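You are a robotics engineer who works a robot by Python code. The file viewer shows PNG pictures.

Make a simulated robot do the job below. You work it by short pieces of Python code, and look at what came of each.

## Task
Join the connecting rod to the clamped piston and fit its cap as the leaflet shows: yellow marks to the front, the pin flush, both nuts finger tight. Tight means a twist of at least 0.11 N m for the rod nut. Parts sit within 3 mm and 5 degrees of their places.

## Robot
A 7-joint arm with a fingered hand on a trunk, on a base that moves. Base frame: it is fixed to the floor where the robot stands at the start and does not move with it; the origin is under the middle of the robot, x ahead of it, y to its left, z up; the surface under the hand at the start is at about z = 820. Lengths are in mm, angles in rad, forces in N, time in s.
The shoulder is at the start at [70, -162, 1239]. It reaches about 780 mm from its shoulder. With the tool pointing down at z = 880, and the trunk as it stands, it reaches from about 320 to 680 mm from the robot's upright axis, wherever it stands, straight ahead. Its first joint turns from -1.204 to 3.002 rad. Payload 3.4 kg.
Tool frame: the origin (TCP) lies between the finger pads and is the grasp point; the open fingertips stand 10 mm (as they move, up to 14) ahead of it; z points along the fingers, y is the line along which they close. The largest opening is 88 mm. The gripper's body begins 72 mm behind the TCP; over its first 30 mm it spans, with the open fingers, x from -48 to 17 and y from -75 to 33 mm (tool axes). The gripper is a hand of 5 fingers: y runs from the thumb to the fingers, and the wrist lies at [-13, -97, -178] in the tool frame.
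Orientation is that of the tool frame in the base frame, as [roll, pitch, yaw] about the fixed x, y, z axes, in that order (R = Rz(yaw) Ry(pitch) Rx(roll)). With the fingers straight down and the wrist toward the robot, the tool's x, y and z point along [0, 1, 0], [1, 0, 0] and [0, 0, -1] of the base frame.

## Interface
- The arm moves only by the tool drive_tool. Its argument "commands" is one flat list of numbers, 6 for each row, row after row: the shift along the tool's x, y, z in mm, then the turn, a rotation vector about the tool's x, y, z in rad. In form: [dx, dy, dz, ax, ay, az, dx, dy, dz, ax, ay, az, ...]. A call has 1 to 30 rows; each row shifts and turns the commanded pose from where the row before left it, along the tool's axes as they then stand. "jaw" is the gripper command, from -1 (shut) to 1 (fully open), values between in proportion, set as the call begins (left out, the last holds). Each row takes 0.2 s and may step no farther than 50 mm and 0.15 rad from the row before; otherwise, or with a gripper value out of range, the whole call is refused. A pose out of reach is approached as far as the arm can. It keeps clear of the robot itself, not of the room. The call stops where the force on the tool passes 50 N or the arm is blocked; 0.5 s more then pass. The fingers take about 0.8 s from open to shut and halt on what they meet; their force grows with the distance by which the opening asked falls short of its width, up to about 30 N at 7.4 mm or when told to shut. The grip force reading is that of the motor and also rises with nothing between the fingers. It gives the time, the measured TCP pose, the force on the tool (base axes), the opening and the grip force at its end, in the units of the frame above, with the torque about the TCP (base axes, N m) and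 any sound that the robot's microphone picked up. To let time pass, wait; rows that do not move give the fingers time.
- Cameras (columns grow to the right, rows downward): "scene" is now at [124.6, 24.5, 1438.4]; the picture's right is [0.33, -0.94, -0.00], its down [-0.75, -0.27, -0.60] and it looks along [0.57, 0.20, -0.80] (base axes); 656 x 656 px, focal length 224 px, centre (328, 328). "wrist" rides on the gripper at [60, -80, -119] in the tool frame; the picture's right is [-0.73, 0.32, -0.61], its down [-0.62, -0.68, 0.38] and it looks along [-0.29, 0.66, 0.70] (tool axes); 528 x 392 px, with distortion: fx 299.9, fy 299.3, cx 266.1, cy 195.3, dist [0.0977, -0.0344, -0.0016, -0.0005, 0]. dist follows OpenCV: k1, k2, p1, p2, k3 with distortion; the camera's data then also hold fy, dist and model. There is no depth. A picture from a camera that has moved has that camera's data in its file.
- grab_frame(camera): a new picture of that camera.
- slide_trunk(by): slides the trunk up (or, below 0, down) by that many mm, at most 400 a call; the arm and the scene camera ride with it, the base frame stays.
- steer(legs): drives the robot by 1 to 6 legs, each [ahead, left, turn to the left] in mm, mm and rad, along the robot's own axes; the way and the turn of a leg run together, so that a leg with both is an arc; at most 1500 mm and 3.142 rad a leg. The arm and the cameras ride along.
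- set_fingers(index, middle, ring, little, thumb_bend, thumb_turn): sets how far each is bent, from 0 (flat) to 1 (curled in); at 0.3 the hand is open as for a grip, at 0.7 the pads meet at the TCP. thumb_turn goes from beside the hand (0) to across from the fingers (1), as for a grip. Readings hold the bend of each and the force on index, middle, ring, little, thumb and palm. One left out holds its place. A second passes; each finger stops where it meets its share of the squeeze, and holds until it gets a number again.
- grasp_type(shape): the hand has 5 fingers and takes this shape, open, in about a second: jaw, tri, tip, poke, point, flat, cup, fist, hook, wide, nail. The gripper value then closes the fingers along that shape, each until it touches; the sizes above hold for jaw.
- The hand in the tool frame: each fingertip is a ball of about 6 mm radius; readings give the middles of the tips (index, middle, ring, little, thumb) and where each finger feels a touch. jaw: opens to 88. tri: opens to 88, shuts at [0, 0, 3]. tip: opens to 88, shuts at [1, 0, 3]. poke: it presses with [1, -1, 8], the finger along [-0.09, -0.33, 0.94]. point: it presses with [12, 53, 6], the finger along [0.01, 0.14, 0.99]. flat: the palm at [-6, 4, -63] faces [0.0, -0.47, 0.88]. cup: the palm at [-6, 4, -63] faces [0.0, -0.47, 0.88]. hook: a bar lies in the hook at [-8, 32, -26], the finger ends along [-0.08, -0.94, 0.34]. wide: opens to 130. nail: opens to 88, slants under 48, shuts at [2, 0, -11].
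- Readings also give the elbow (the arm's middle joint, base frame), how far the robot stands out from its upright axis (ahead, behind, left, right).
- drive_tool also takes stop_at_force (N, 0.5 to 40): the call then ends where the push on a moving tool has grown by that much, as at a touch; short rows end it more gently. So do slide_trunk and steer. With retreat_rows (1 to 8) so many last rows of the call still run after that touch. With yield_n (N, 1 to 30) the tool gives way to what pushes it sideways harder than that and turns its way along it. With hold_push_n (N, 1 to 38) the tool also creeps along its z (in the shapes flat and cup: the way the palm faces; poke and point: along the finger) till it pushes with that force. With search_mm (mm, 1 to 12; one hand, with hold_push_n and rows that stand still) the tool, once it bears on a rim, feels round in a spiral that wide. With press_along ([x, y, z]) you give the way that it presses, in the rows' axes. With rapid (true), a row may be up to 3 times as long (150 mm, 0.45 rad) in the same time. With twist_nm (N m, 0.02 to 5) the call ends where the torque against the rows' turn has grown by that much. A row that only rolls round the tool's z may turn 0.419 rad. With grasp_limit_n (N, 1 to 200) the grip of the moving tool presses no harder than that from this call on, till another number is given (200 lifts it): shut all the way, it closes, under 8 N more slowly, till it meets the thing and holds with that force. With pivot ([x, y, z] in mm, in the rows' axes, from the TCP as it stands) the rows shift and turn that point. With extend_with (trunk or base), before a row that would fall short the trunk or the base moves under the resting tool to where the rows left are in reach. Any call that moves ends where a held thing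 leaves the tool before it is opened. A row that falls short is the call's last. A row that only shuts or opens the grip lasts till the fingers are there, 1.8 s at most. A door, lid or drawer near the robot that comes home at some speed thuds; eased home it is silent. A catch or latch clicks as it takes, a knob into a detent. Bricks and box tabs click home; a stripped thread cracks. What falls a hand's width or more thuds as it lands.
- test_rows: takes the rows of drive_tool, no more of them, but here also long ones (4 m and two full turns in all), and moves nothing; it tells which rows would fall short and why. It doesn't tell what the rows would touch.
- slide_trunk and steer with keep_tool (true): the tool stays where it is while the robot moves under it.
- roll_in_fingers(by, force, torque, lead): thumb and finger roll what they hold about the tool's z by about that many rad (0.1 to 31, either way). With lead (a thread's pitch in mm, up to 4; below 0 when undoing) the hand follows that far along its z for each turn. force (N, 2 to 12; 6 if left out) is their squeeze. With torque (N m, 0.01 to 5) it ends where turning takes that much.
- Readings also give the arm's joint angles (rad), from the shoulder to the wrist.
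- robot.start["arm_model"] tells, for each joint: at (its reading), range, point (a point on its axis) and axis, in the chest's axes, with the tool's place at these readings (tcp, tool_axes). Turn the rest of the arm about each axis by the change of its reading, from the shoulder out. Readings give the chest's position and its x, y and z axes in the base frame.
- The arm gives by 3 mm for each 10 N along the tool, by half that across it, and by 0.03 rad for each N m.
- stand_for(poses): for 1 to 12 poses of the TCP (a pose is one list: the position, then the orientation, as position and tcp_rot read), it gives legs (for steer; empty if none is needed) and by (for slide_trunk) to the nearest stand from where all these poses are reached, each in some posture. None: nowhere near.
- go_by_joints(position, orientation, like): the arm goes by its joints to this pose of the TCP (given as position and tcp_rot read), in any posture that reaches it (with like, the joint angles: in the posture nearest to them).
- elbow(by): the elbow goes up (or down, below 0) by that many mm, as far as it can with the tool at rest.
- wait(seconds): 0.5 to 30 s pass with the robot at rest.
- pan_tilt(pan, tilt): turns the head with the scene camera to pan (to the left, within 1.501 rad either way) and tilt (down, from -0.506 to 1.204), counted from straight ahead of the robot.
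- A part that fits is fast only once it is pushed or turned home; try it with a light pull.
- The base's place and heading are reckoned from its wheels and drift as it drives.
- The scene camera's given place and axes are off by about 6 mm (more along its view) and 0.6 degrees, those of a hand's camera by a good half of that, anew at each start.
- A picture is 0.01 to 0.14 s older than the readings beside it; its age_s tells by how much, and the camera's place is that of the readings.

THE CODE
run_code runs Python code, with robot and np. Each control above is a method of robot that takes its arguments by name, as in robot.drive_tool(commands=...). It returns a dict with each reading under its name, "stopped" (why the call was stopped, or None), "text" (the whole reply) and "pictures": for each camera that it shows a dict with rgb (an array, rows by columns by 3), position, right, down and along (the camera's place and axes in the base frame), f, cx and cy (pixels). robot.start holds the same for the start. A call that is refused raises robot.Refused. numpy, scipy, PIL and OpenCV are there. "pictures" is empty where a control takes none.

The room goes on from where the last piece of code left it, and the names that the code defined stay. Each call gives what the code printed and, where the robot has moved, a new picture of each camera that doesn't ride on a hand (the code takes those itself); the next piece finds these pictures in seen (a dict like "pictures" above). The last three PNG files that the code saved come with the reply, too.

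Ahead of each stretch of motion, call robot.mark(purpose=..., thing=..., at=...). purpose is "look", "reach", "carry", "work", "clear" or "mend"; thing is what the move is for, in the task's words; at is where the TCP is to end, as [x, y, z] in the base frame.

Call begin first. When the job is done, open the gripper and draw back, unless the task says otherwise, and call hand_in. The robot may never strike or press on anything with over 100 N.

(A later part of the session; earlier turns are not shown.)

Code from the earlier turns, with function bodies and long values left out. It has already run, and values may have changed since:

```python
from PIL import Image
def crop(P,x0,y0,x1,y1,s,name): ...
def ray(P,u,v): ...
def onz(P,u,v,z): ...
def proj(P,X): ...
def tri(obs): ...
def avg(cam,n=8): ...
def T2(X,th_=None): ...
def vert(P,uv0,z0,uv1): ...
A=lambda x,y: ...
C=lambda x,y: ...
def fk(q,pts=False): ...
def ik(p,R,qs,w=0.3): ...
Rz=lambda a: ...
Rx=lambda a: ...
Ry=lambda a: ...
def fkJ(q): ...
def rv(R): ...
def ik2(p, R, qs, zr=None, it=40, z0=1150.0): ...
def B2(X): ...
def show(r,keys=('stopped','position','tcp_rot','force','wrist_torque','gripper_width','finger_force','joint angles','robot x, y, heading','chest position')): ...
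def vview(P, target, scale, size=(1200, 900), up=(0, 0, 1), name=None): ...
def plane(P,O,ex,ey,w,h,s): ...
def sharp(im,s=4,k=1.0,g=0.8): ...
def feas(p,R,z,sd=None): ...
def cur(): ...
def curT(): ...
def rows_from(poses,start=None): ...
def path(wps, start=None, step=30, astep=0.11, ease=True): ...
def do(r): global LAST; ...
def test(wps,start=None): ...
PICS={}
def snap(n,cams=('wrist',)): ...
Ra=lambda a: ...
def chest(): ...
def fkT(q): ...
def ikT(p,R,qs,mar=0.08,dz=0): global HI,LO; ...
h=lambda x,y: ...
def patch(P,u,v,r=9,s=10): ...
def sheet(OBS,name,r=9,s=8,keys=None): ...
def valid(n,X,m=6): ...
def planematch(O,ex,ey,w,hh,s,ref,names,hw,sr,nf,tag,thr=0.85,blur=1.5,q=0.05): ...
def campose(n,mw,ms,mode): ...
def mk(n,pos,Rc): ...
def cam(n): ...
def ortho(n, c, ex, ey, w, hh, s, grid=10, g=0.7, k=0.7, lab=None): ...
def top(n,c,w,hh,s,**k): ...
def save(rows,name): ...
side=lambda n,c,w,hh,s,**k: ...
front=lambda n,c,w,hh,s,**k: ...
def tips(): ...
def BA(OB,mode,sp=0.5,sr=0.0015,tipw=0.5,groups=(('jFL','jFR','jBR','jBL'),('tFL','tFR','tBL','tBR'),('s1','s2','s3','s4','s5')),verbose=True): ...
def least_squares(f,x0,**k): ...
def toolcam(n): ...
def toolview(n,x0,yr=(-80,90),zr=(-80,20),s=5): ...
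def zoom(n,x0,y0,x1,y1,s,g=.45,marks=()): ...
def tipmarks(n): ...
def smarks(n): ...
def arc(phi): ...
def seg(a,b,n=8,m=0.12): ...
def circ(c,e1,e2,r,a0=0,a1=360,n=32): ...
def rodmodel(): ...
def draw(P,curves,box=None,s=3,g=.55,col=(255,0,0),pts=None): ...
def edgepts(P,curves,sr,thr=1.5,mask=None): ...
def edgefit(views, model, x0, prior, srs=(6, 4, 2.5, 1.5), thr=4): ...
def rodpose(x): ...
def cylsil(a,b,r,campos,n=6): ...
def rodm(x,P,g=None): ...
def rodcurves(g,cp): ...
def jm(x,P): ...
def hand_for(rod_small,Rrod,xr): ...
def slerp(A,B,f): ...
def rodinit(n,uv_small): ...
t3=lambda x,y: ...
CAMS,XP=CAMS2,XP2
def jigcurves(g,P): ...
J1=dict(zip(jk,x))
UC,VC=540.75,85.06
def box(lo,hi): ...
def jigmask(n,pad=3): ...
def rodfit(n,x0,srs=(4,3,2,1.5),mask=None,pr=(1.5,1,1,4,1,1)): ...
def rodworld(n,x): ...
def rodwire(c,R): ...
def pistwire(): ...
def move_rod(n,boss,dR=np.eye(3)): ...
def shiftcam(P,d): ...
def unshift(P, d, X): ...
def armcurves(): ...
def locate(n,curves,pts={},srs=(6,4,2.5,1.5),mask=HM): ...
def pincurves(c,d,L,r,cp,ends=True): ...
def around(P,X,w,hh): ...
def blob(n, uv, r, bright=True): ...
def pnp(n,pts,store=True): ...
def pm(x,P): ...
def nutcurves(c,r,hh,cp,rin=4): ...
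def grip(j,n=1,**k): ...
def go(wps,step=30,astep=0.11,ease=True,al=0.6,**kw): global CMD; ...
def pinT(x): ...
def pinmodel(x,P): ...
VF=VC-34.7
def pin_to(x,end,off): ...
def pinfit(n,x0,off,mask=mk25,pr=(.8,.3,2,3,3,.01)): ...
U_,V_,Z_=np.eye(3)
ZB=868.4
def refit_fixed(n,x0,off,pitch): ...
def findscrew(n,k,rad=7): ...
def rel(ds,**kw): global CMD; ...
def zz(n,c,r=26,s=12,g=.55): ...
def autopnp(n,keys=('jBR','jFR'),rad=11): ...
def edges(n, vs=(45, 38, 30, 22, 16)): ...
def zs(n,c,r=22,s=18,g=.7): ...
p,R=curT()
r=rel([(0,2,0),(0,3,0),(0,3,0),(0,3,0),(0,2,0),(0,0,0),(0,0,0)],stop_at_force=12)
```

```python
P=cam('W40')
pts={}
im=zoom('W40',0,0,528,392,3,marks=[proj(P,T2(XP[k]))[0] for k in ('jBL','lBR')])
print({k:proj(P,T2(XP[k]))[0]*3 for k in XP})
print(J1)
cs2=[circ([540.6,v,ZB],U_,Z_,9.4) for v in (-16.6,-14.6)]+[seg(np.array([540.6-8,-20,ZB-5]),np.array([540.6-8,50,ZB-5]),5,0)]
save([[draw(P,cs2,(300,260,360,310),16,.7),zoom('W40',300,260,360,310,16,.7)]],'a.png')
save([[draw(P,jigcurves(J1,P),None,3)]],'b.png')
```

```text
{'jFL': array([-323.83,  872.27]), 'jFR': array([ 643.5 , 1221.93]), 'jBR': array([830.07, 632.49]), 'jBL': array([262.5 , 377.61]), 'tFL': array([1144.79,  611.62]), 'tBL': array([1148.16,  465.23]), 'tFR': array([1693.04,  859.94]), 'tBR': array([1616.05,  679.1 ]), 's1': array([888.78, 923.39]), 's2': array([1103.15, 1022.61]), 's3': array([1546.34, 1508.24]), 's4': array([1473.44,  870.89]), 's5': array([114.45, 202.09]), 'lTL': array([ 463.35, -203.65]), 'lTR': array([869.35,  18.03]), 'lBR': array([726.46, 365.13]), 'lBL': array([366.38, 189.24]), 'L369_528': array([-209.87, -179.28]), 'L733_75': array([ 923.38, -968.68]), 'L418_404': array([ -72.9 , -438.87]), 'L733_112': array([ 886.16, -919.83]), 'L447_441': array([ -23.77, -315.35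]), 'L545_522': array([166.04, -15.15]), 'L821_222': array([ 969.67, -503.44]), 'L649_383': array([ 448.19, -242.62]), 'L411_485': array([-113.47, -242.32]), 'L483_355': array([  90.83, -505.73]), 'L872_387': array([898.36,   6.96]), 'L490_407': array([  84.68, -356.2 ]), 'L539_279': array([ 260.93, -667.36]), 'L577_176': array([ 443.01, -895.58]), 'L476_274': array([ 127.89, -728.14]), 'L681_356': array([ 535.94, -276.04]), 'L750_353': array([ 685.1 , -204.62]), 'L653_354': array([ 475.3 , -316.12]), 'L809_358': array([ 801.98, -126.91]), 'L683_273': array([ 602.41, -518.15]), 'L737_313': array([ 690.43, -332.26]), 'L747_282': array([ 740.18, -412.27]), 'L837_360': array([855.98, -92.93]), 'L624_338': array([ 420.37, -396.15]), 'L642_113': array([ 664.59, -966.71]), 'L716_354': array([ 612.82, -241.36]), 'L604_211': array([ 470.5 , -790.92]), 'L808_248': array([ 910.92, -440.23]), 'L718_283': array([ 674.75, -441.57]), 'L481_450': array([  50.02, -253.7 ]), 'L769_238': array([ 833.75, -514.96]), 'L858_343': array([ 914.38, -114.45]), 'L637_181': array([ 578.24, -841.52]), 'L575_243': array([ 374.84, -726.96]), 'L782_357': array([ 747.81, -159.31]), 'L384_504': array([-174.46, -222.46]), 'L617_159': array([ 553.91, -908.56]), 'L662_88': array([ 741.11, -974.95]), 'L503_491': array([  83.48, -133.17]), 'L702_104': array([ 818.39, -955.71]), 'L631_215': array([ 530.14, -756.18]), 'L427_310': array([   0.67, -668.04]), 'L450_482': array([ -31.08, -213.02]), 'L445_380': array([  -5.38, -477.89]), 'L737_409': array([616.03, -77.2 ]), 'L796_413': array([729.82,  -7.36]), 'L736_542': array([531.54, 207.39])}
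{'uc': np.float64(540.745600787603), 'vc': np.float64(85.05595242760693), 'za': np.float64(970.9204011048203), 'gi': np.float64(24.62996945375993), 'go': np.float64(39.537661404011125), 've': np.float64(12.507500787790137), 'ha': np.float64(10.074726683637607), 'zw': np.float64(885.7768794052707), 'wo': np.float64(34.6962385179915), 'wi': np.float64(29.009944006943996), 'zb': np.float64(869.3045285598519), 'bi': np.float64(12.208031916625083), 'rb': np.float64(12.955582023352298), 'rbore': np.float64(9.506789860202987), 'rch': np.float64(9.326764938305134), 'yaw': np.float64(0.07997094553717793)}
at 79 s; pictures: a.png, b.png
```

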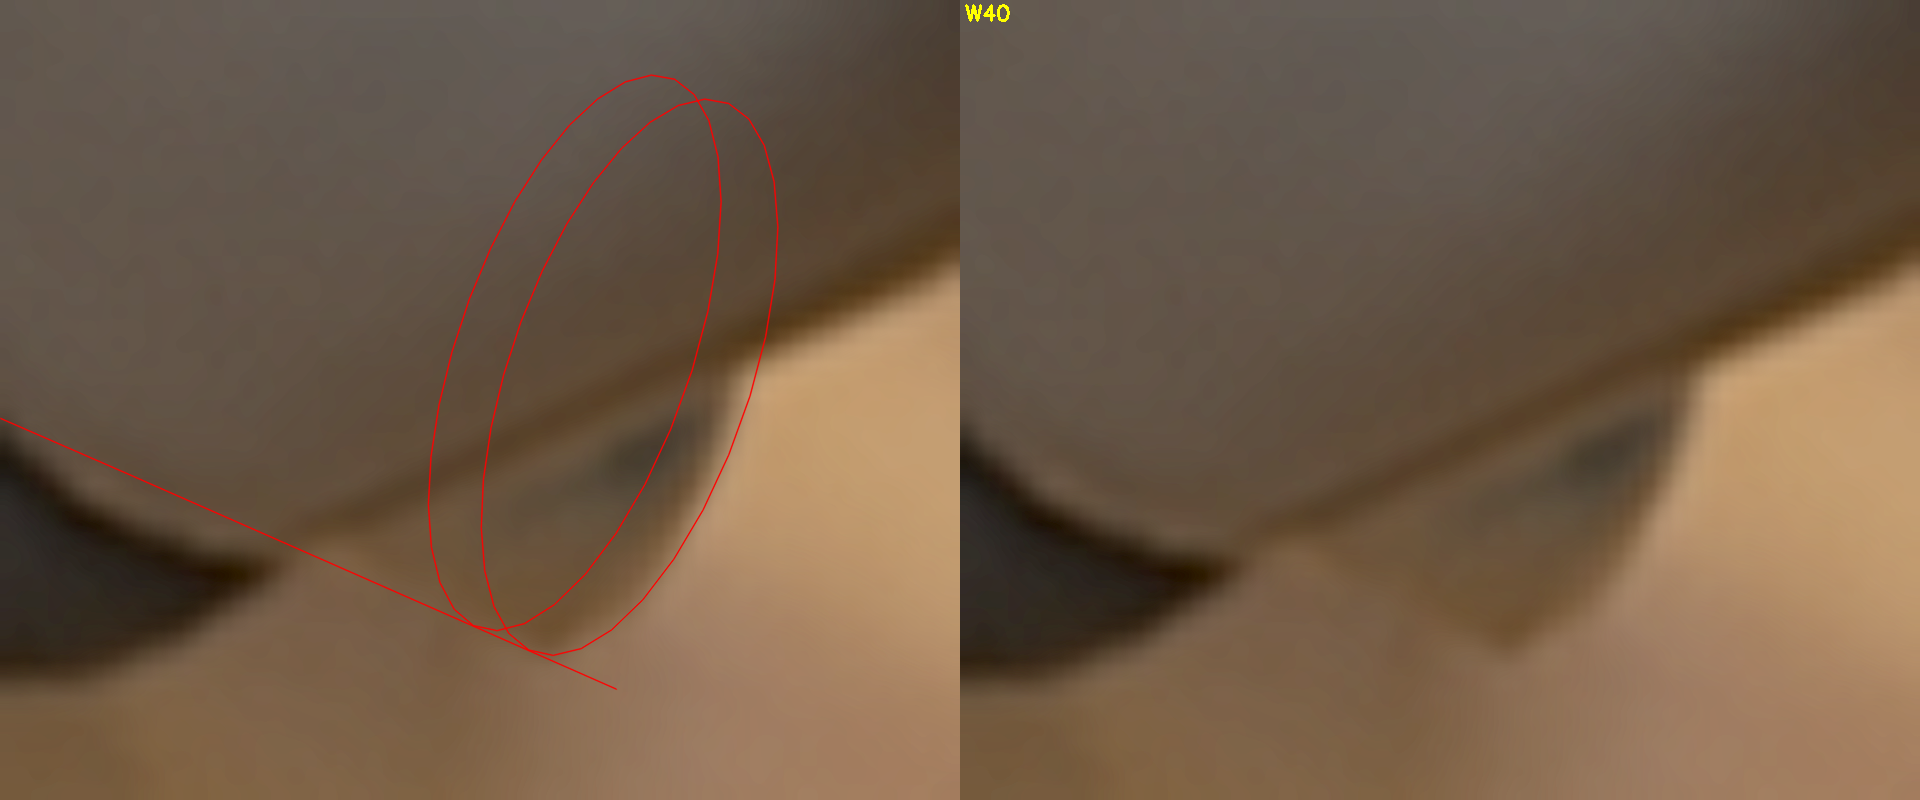

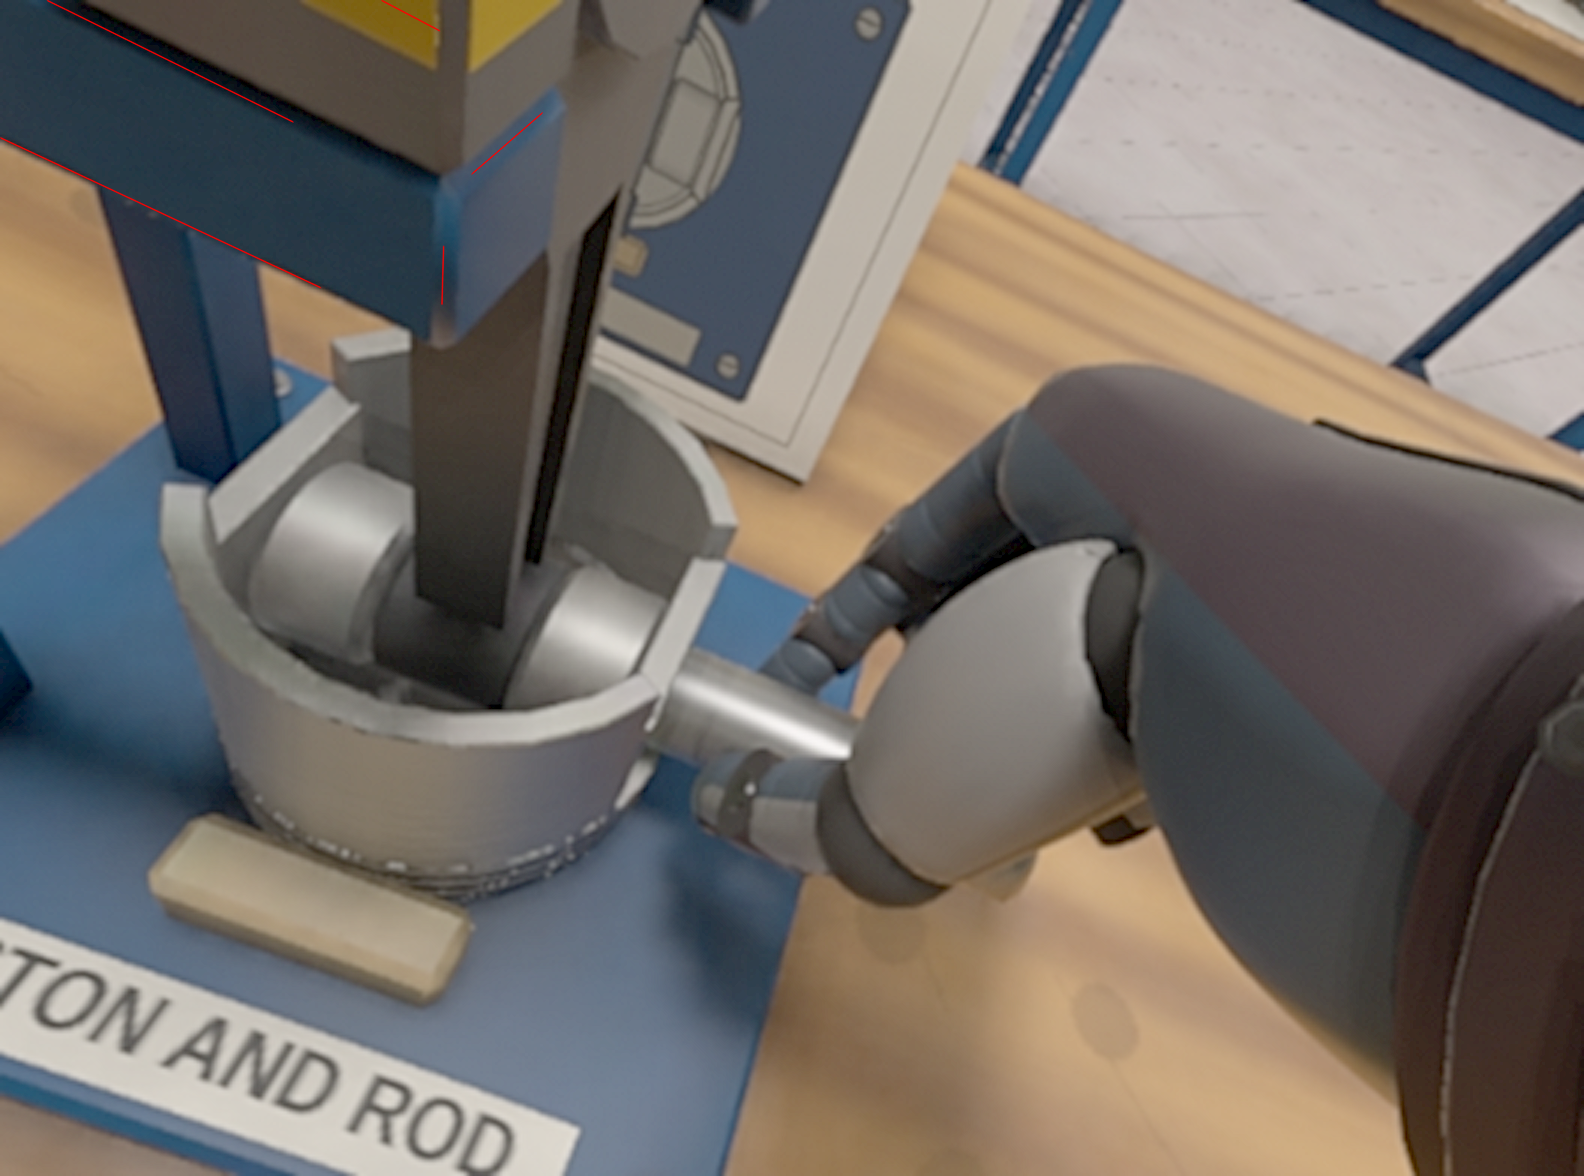

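```python
p,R=curT()
robot.mark(purpose='work',thing='pin',at=B2(p+[0,-2,0]).tolist())
r=rel([(0,-1.7,0),(0,-1.7,0),(0,0,0),(0,0,0),(0,0,0),(0,0,0)])
print(T2(r['mean force']),r['fingertips'],r['touch'])
snap('41')
P=cam('W41')
save([[draw(P,cs2,(180,190,380,330),5,.6),draw(cam('W40'),cs2,(180,190,380,330),5,.6)]],'a.png')
```

```text
stop: None | pos [541.52  29.53 869.1 ] rot(deg vs down) [20.04 -0.87 -3.78] | F [ 1.21 -4.21  0.9 ] T [-0.03 -0.02  0.  ] | w 11.9 gf 15.3 [14.5, 0.0, 0.1, 0.0, 13.4, 0.0] | q [1.56, 0.88, -1.946, 2.058, -2.489, 0.853, -1.367] chest z 1135.8 t 80.2
    mean force : [1.76, -4.5, -0.07]
    touch : [[0.6, 8.0, 3.9], None, None, None, [1.5, -10.0, 1.8]]
    joints allow a turn about the tool's z of : [2.443, -1.745]
[ 0.22 -4.83 -0.07] [[-0.3, 11.2, 3.4], [-6.6, -2.0, -49.3], [-21.1, -2.7, -54.1], [-31.7, -5.0, -58.5], [1.2, -14.2, 2.0]] [[0.6, 8.0, 3.9], None, None, None, [1.5, -10.0, 1.8]]
at 80 s; pictures: scene, a.png
```

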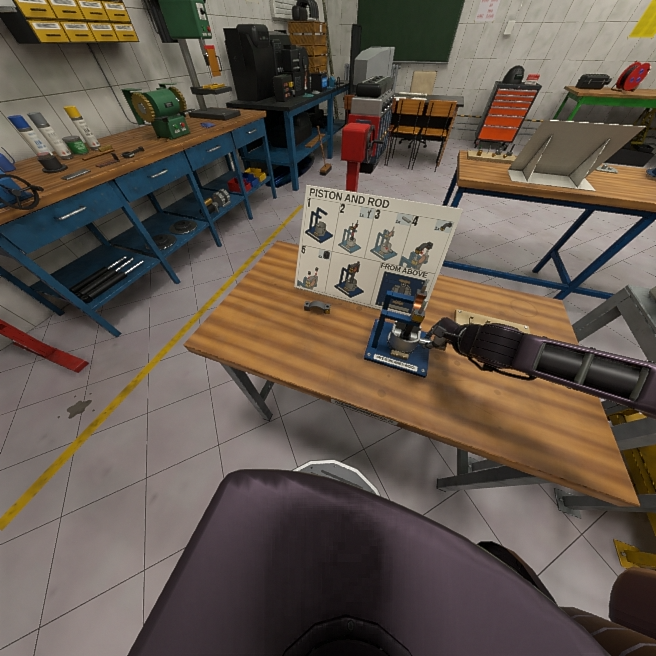

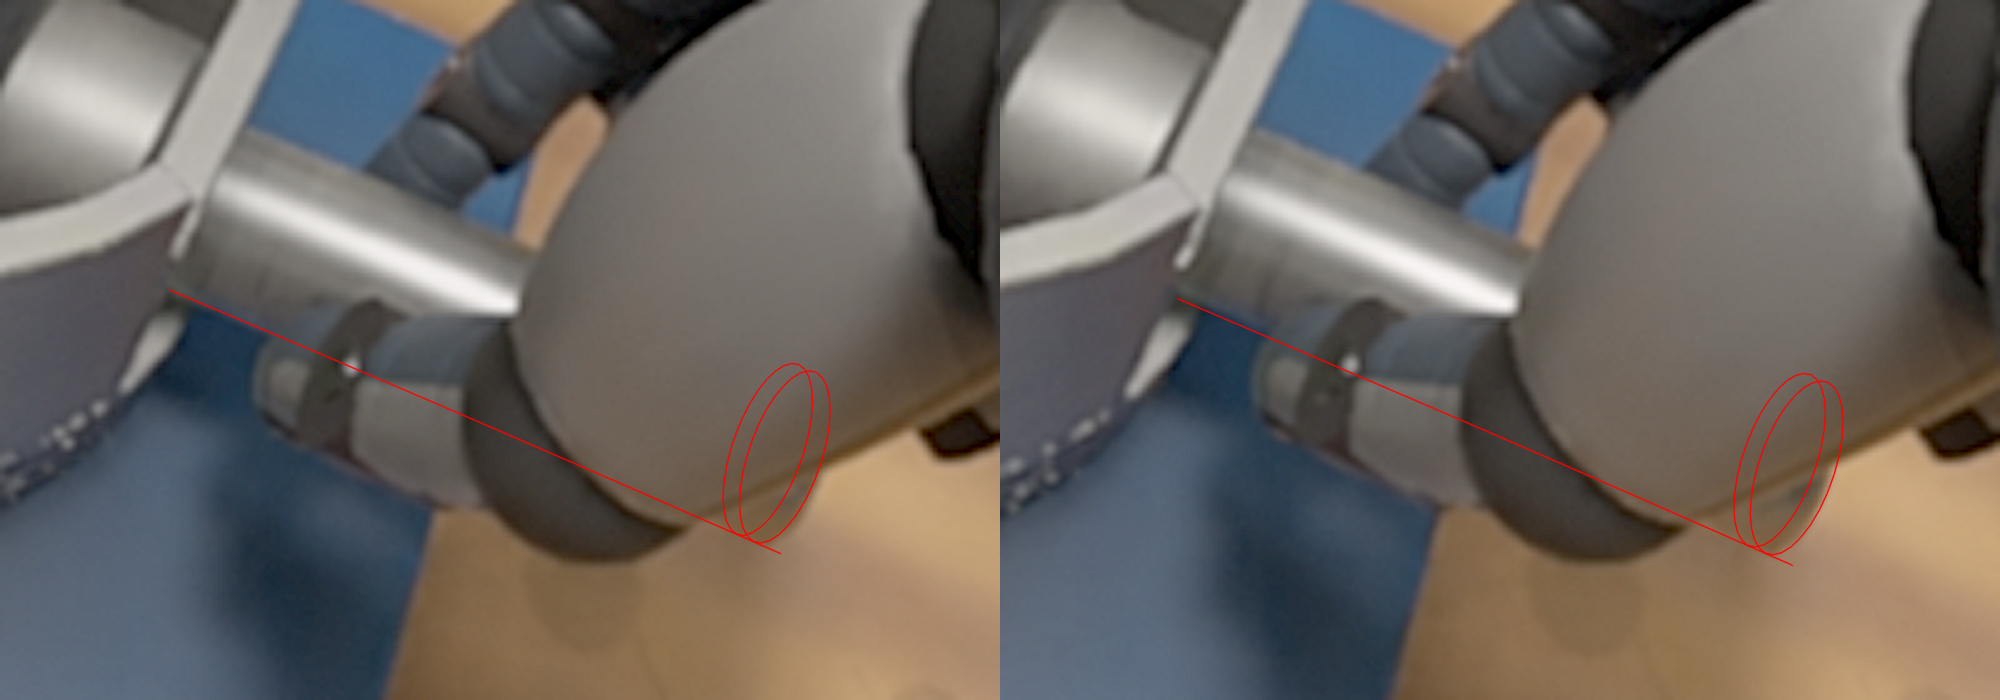

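```python
r=rel([(0,-2,0),(0,-2,0),(0,0,0),(0,0,0),(0,0,0),(0,0,0)])
print(T2(r['mean force']),r['fingertips'],r['touch'])
snap('42')
P=cam('W42')
save([[draw(P,cs2,(180,190,380,330),5,.6),draw(cam('W41'),cs2,(180,190,380,330),5,.6)]],'a.png')
```

```text
stop: None | pos [542.4   28.38 868.4 ] rot(deg vs down) [20.21 -0.83 -3.55] | F [-0.7   0.13 -1.2 ] T [ 0.    0.01 -0.02] | w 11.9 gf 15.2 [13.7, 0.1, 0.0, 0.0, 13.6, 0.0] | q [1.56, 0.887, -1.948, 2.053, -2.484, 0.841, -1.375] chest z 1134.8 t 81.5
    mean force : [-0.08, -0.21, -0.89]
    touch : [[-0.2, 8.4, 3.1], None, None, None, [1.3, -9.8, 1.6]]
    joints allow a turn about the tool's z of : [2.443, -1.745]
[-0.14 -0.17 -0.89] [[-0.3, 11.2, 3.4], [-6.6, -2.0, -49.3], [-21.1, -2.7, -54.1], [-31.7, -5.0, -58.5], [1.2, -14.2, 2.0]] [[-0.2, 8.4, 3.1], None, None, None, [1.3, -9.8, 1.6]]
at 82 s; pictures: scene, a.png
```

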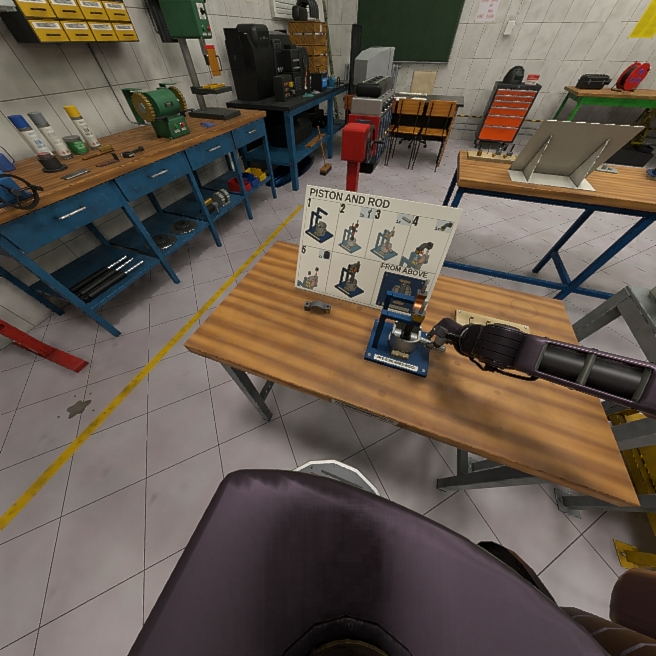

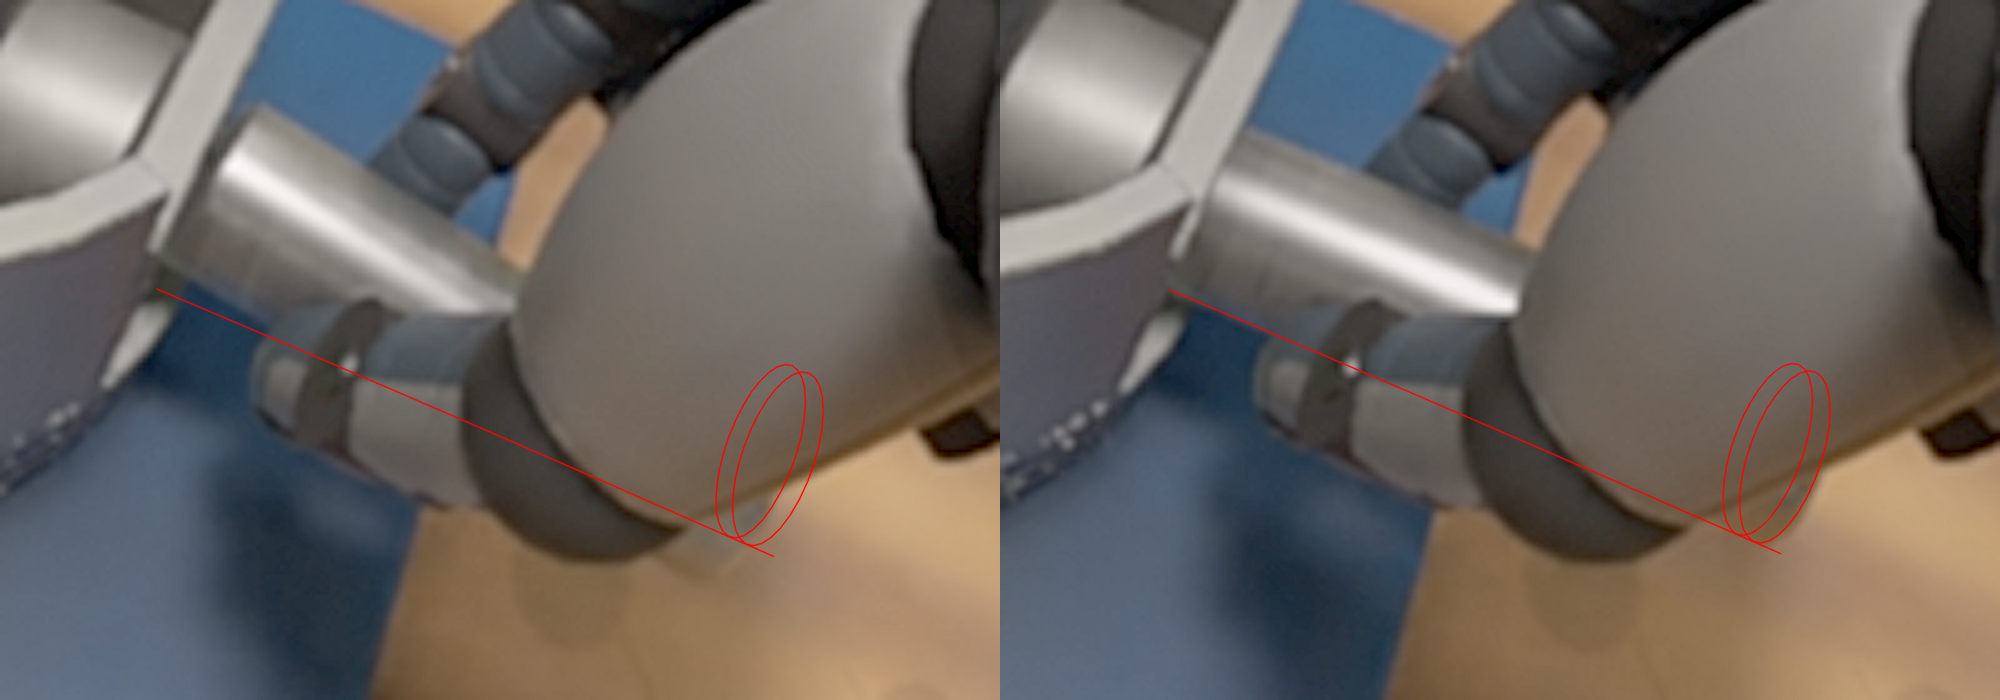

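```python
snap('43')
print(np.abs(PICS['W43']['rgb'].astype(int)-PICS['W42']['rgb'].astype(int)).mean())
for n in [k for k in PICS if k[0]=='W']:
    P=cam(n);c=np.array([540.6,VC,ZB]);uv=proj(P,c)[0];d=P['position']-c
    if -20<uv[0]<540 and -20<uv[1]<410 and (-d)@P['along']>0: print(n,uv.round(),d.round(),round(np.degrees(np.arctan2(-d[0],d[2]))))
save([[zoom('W42',180,190,380,330,5),zoom('W43',180,190,380,330,5)]],'a.png')
ims=[zoom(n,0,0,528,392,2) for n in ['W24','W25','W26','W27']]
save([ims[:2],ims[2:]],'b.png')
ims=[zoom(n,0,0,528,392,2) for n in ['W1','W2','W3','W4']]
save([ims[:2],ims[2:]],'c.png')
```

```text
0.8819637703566275
W1 [165. 298.] [-129.  108.  419.] 17
W2 [201. 286.] [-129.  111.  319.] 22
W3 [145. 191.] [-170.  -13.  296.] 30
W4 [ 50. 127.] [-161. -140.  261.] 32
W18 [ 32. 159.] [-98. 136. 175.] 29
W19 [ 34. 146.] [-98. 125. 171.] 30
W20 [ 61. 158.] [-97. 128. 153.] 32
W21 [ 88. 174.] [-99. 137. 141.] 35
W22 [ 91. 180.] [-97. 139. 137.] 35
W23 [ 92. 179.] [-98. 139. 137.] 36
W26 [ 50. 113.] [-86. -76. 133.] 33
W27 [114. 173.] [-85. -73. 137.] 32
W28 [114. 171.] [-86. -74. 137.] 32
W29 [114. 173.] [-85. -73. 137.] 32
W30 [109. 186.] [-81. -58. 134.] 31
W31 [115. 188.] [-82. -56. 135.] 31
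W32 [113. 188.] [-82. -56. 136.] 31
W33 [113. 183.] [-83. -57. 133.] 32
W34 [120. 170.] [-84. -56. 133.] 32
W35 [113. 183.] [-83. -60. 135.] 32
W36 [115. 185.] [-82. -57. 133.] 32
W37 [118. 185.] [-83. -55. 133.] 32
W38 [119. 186.] [-83. -55. 135.] 32
W39 [132. 193.] [-82. -48. 135.] 31
W40 [158. 204.] [-82. -34. 134.] 31
W41 [156. 203.] [-83. -36. 135.] 32
W42 [154. 202.] [-82. -38. 134.] 31
W43 [154. 202.] [-82. -38. 134.] 31
at 82 s; pictures: a.png
```

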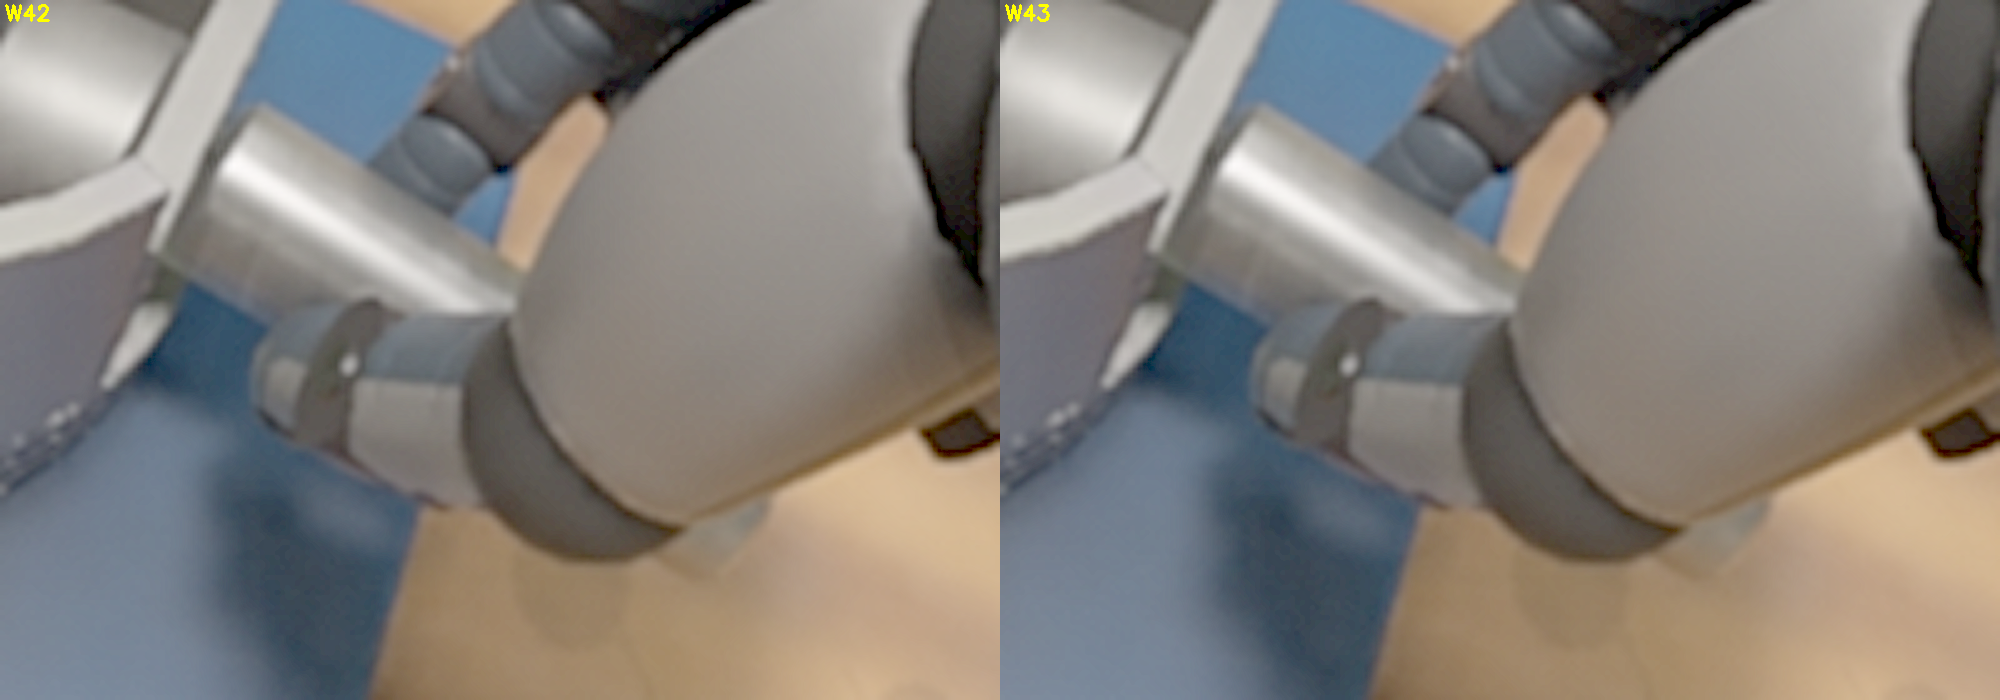

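```python
ims=[zoom(n,0,0,528,392,2) for n in ['W24','W25','W26','W27']]
Image.fromarray(np.vstack([np.hstack(ims[:2]),np.hstack(ims[2:])])).resize((1690,1254)).save('b.png')
```

```text
at 82 s; pictures: b.png
```

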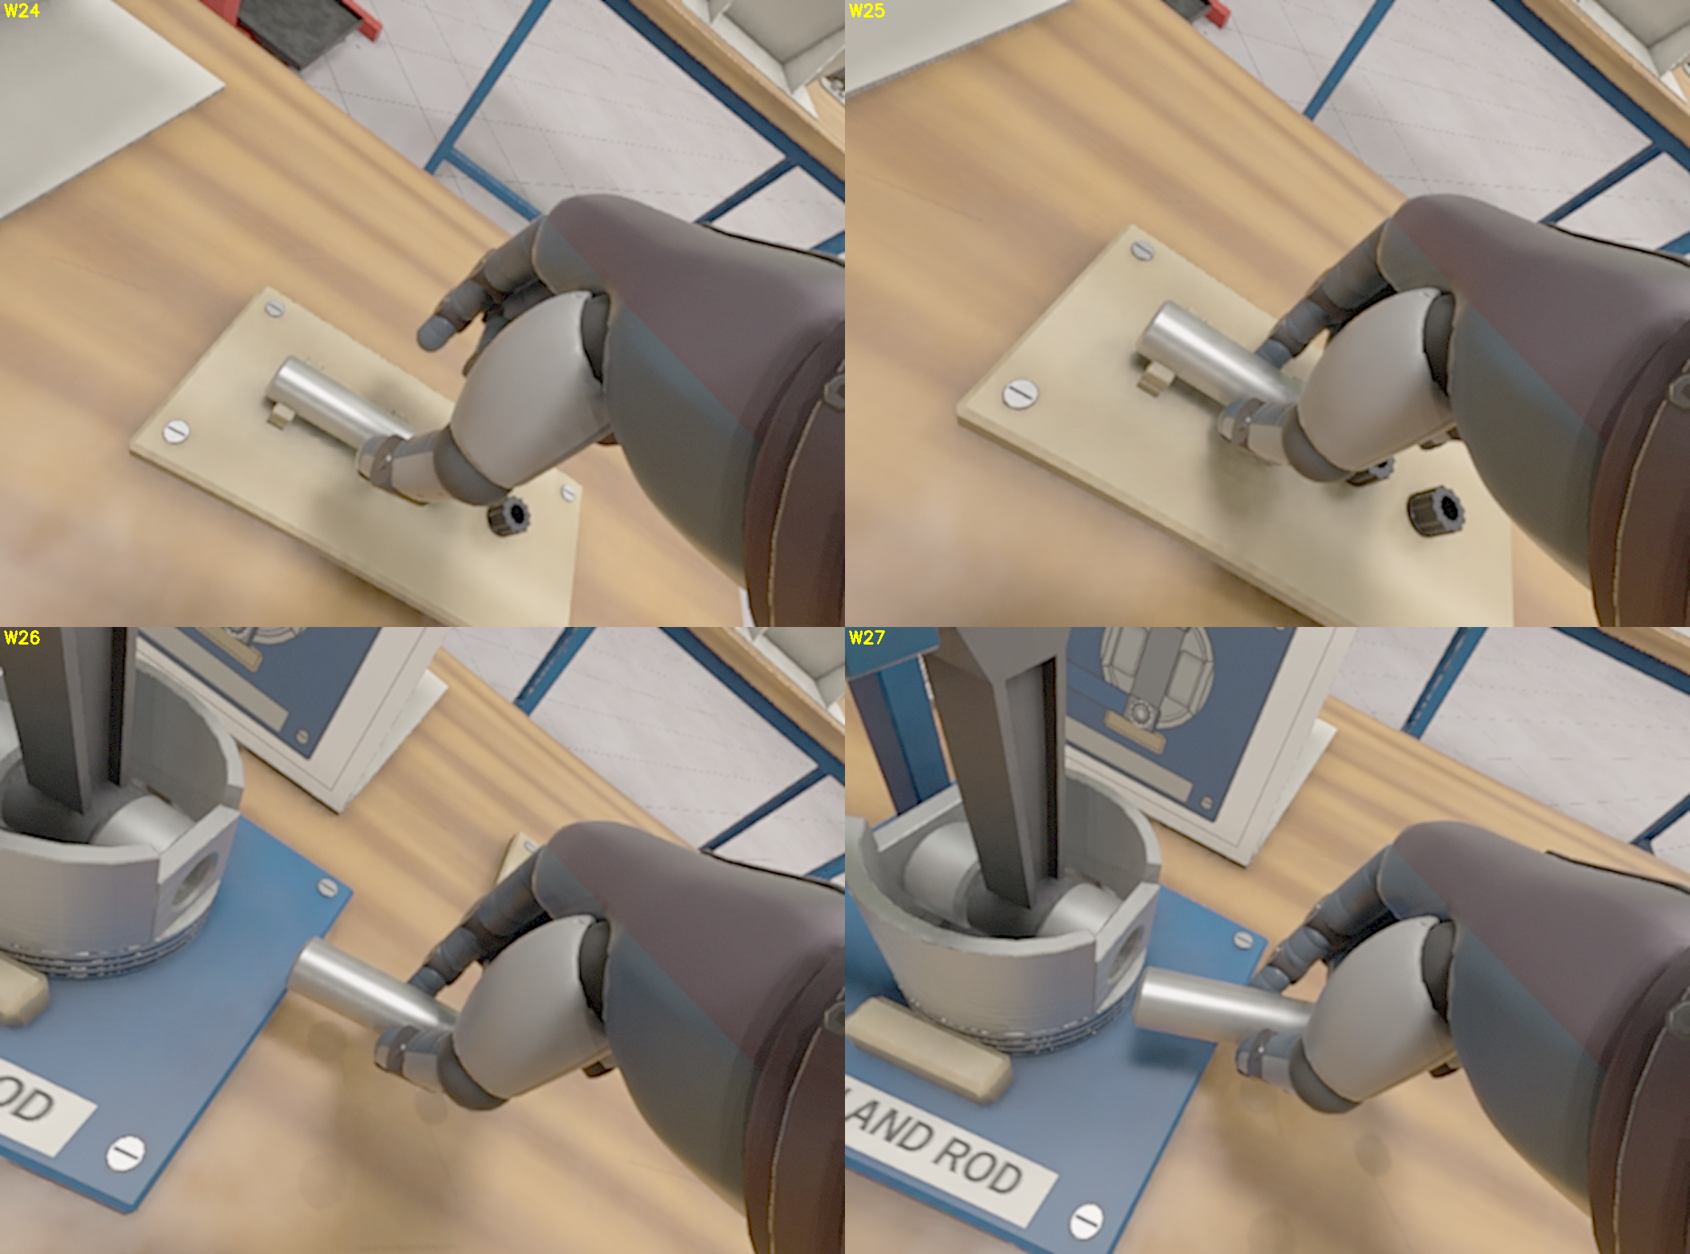

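```python
ims=[zoom(n,0,0,528,392,2) for n in ['W3','W4','W20','W23']]
Image.fromarray(np.vstack([np.hstack(ims[:2]),np.hstack(ims[2:])])).resize((1690,1254)).save('c.png')
```

```text
at 82 s; pictures: c.png
```

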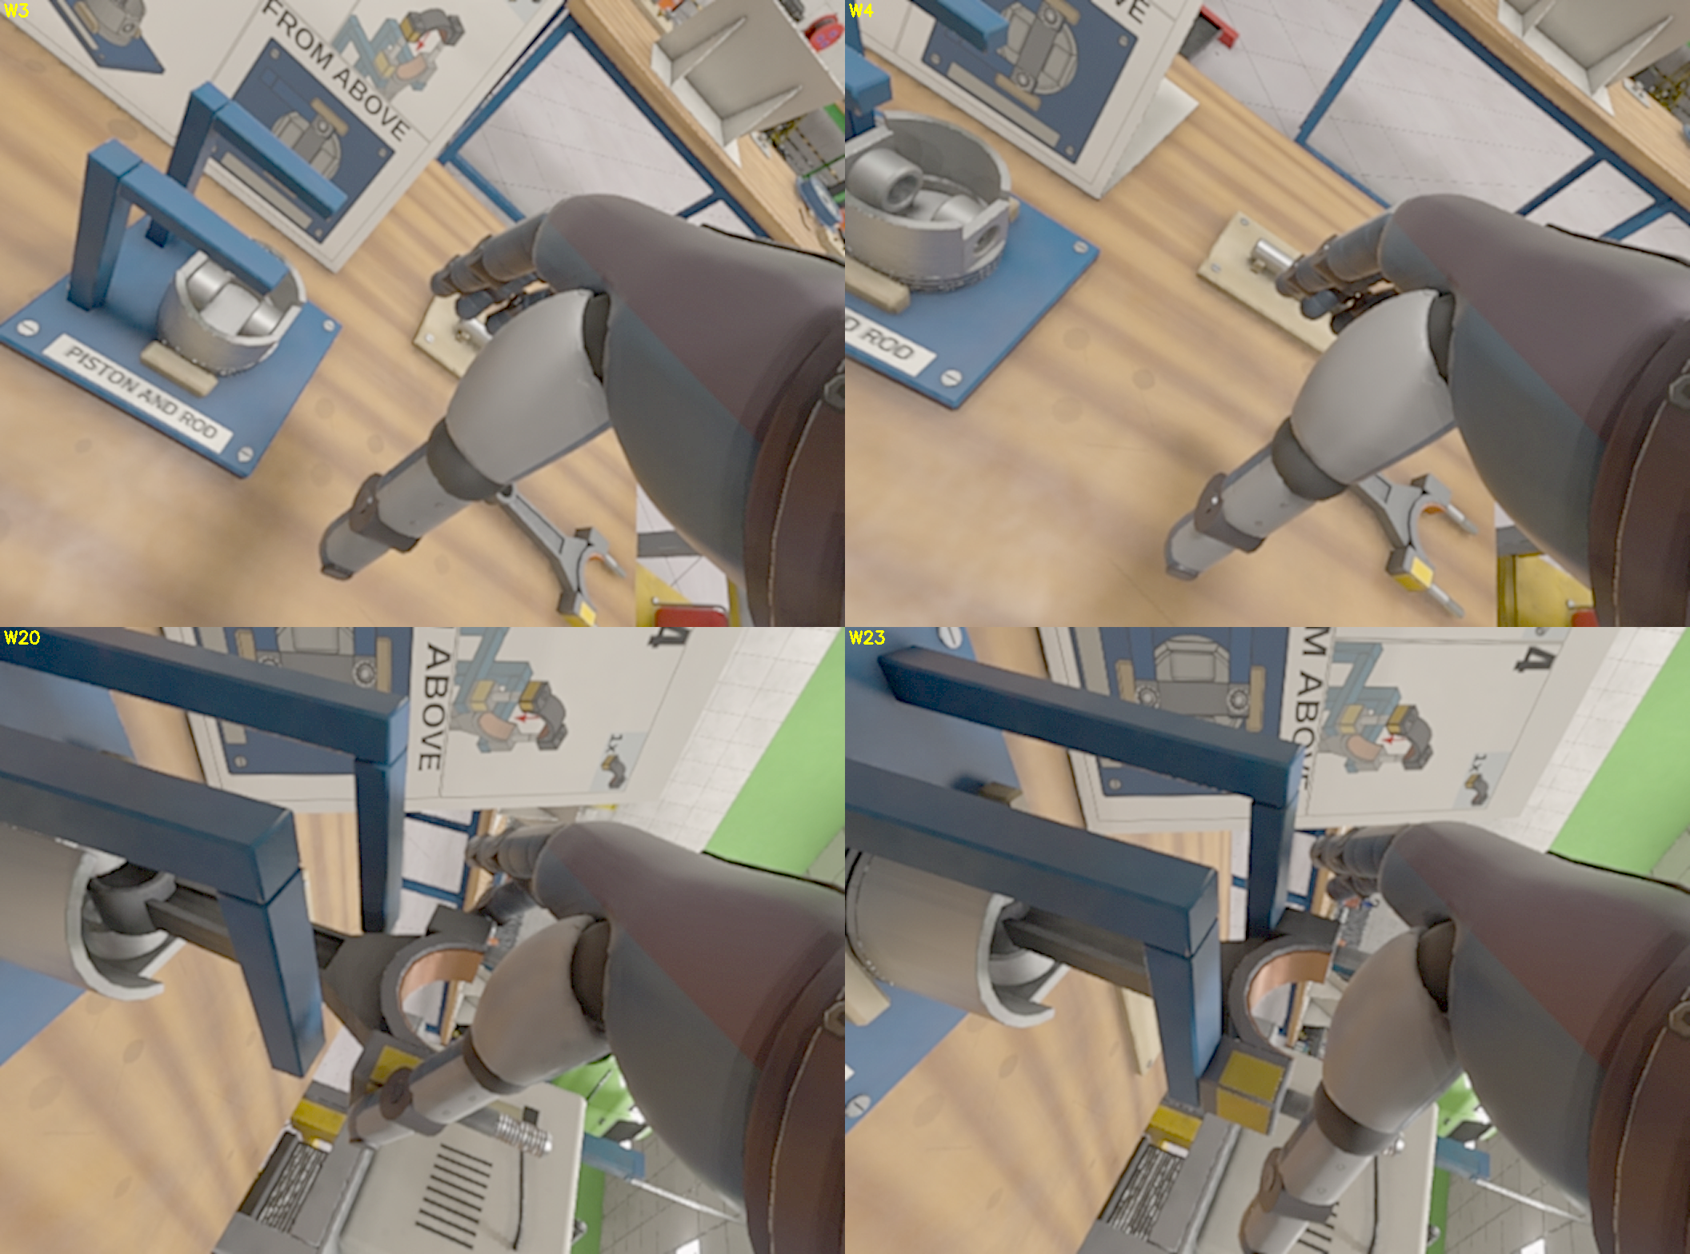

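```python
def pist(g,sel=None):
    uc,vc,zt,Ro,Ri,zw,wo,wi=g[:8]
    C={}
    for nm,a0,a1 in(('F',128,232),('B',-52,52)):
        C[nm+'o']=circ((uc,vc,zt),U_,V_,Ro,a0,a1,27);C[nm+'i']=circ((uc,vc,zt),U_,V_,Ri,a0,a1,27)
    for nm,s in(('L',1),('R',-1)):
        C[nm+'o']=seg((uc-14,vc+s*wo,zw),(uc+14,vc+s*wo,zw),10,0);C[nm+'i']=seg((uc-14,vc+s*wi,zw),(uc+14,vc+s*wi,zw),10,0)
    return C
g0=[540.75,85.06,892,39,35.5,885.8,34.7,29.0]
ims=[]
for n in ['W23','W20','W26','W27','W35','W40']:
    P=cam(n);uv=proj(P,np.array([540.7,85,888]))[0].round().astype(int);x0=max(uv[0]-105,0);y0=max(uv[1]-105,0)
    ims.append(draw(P,list(pist(g0).values()),(x0,y0,x0+210,y0+210),3))
save([ims[:3],ims[3:]],'a.png')
```

```text
at 82 s; pictures: a.png
```

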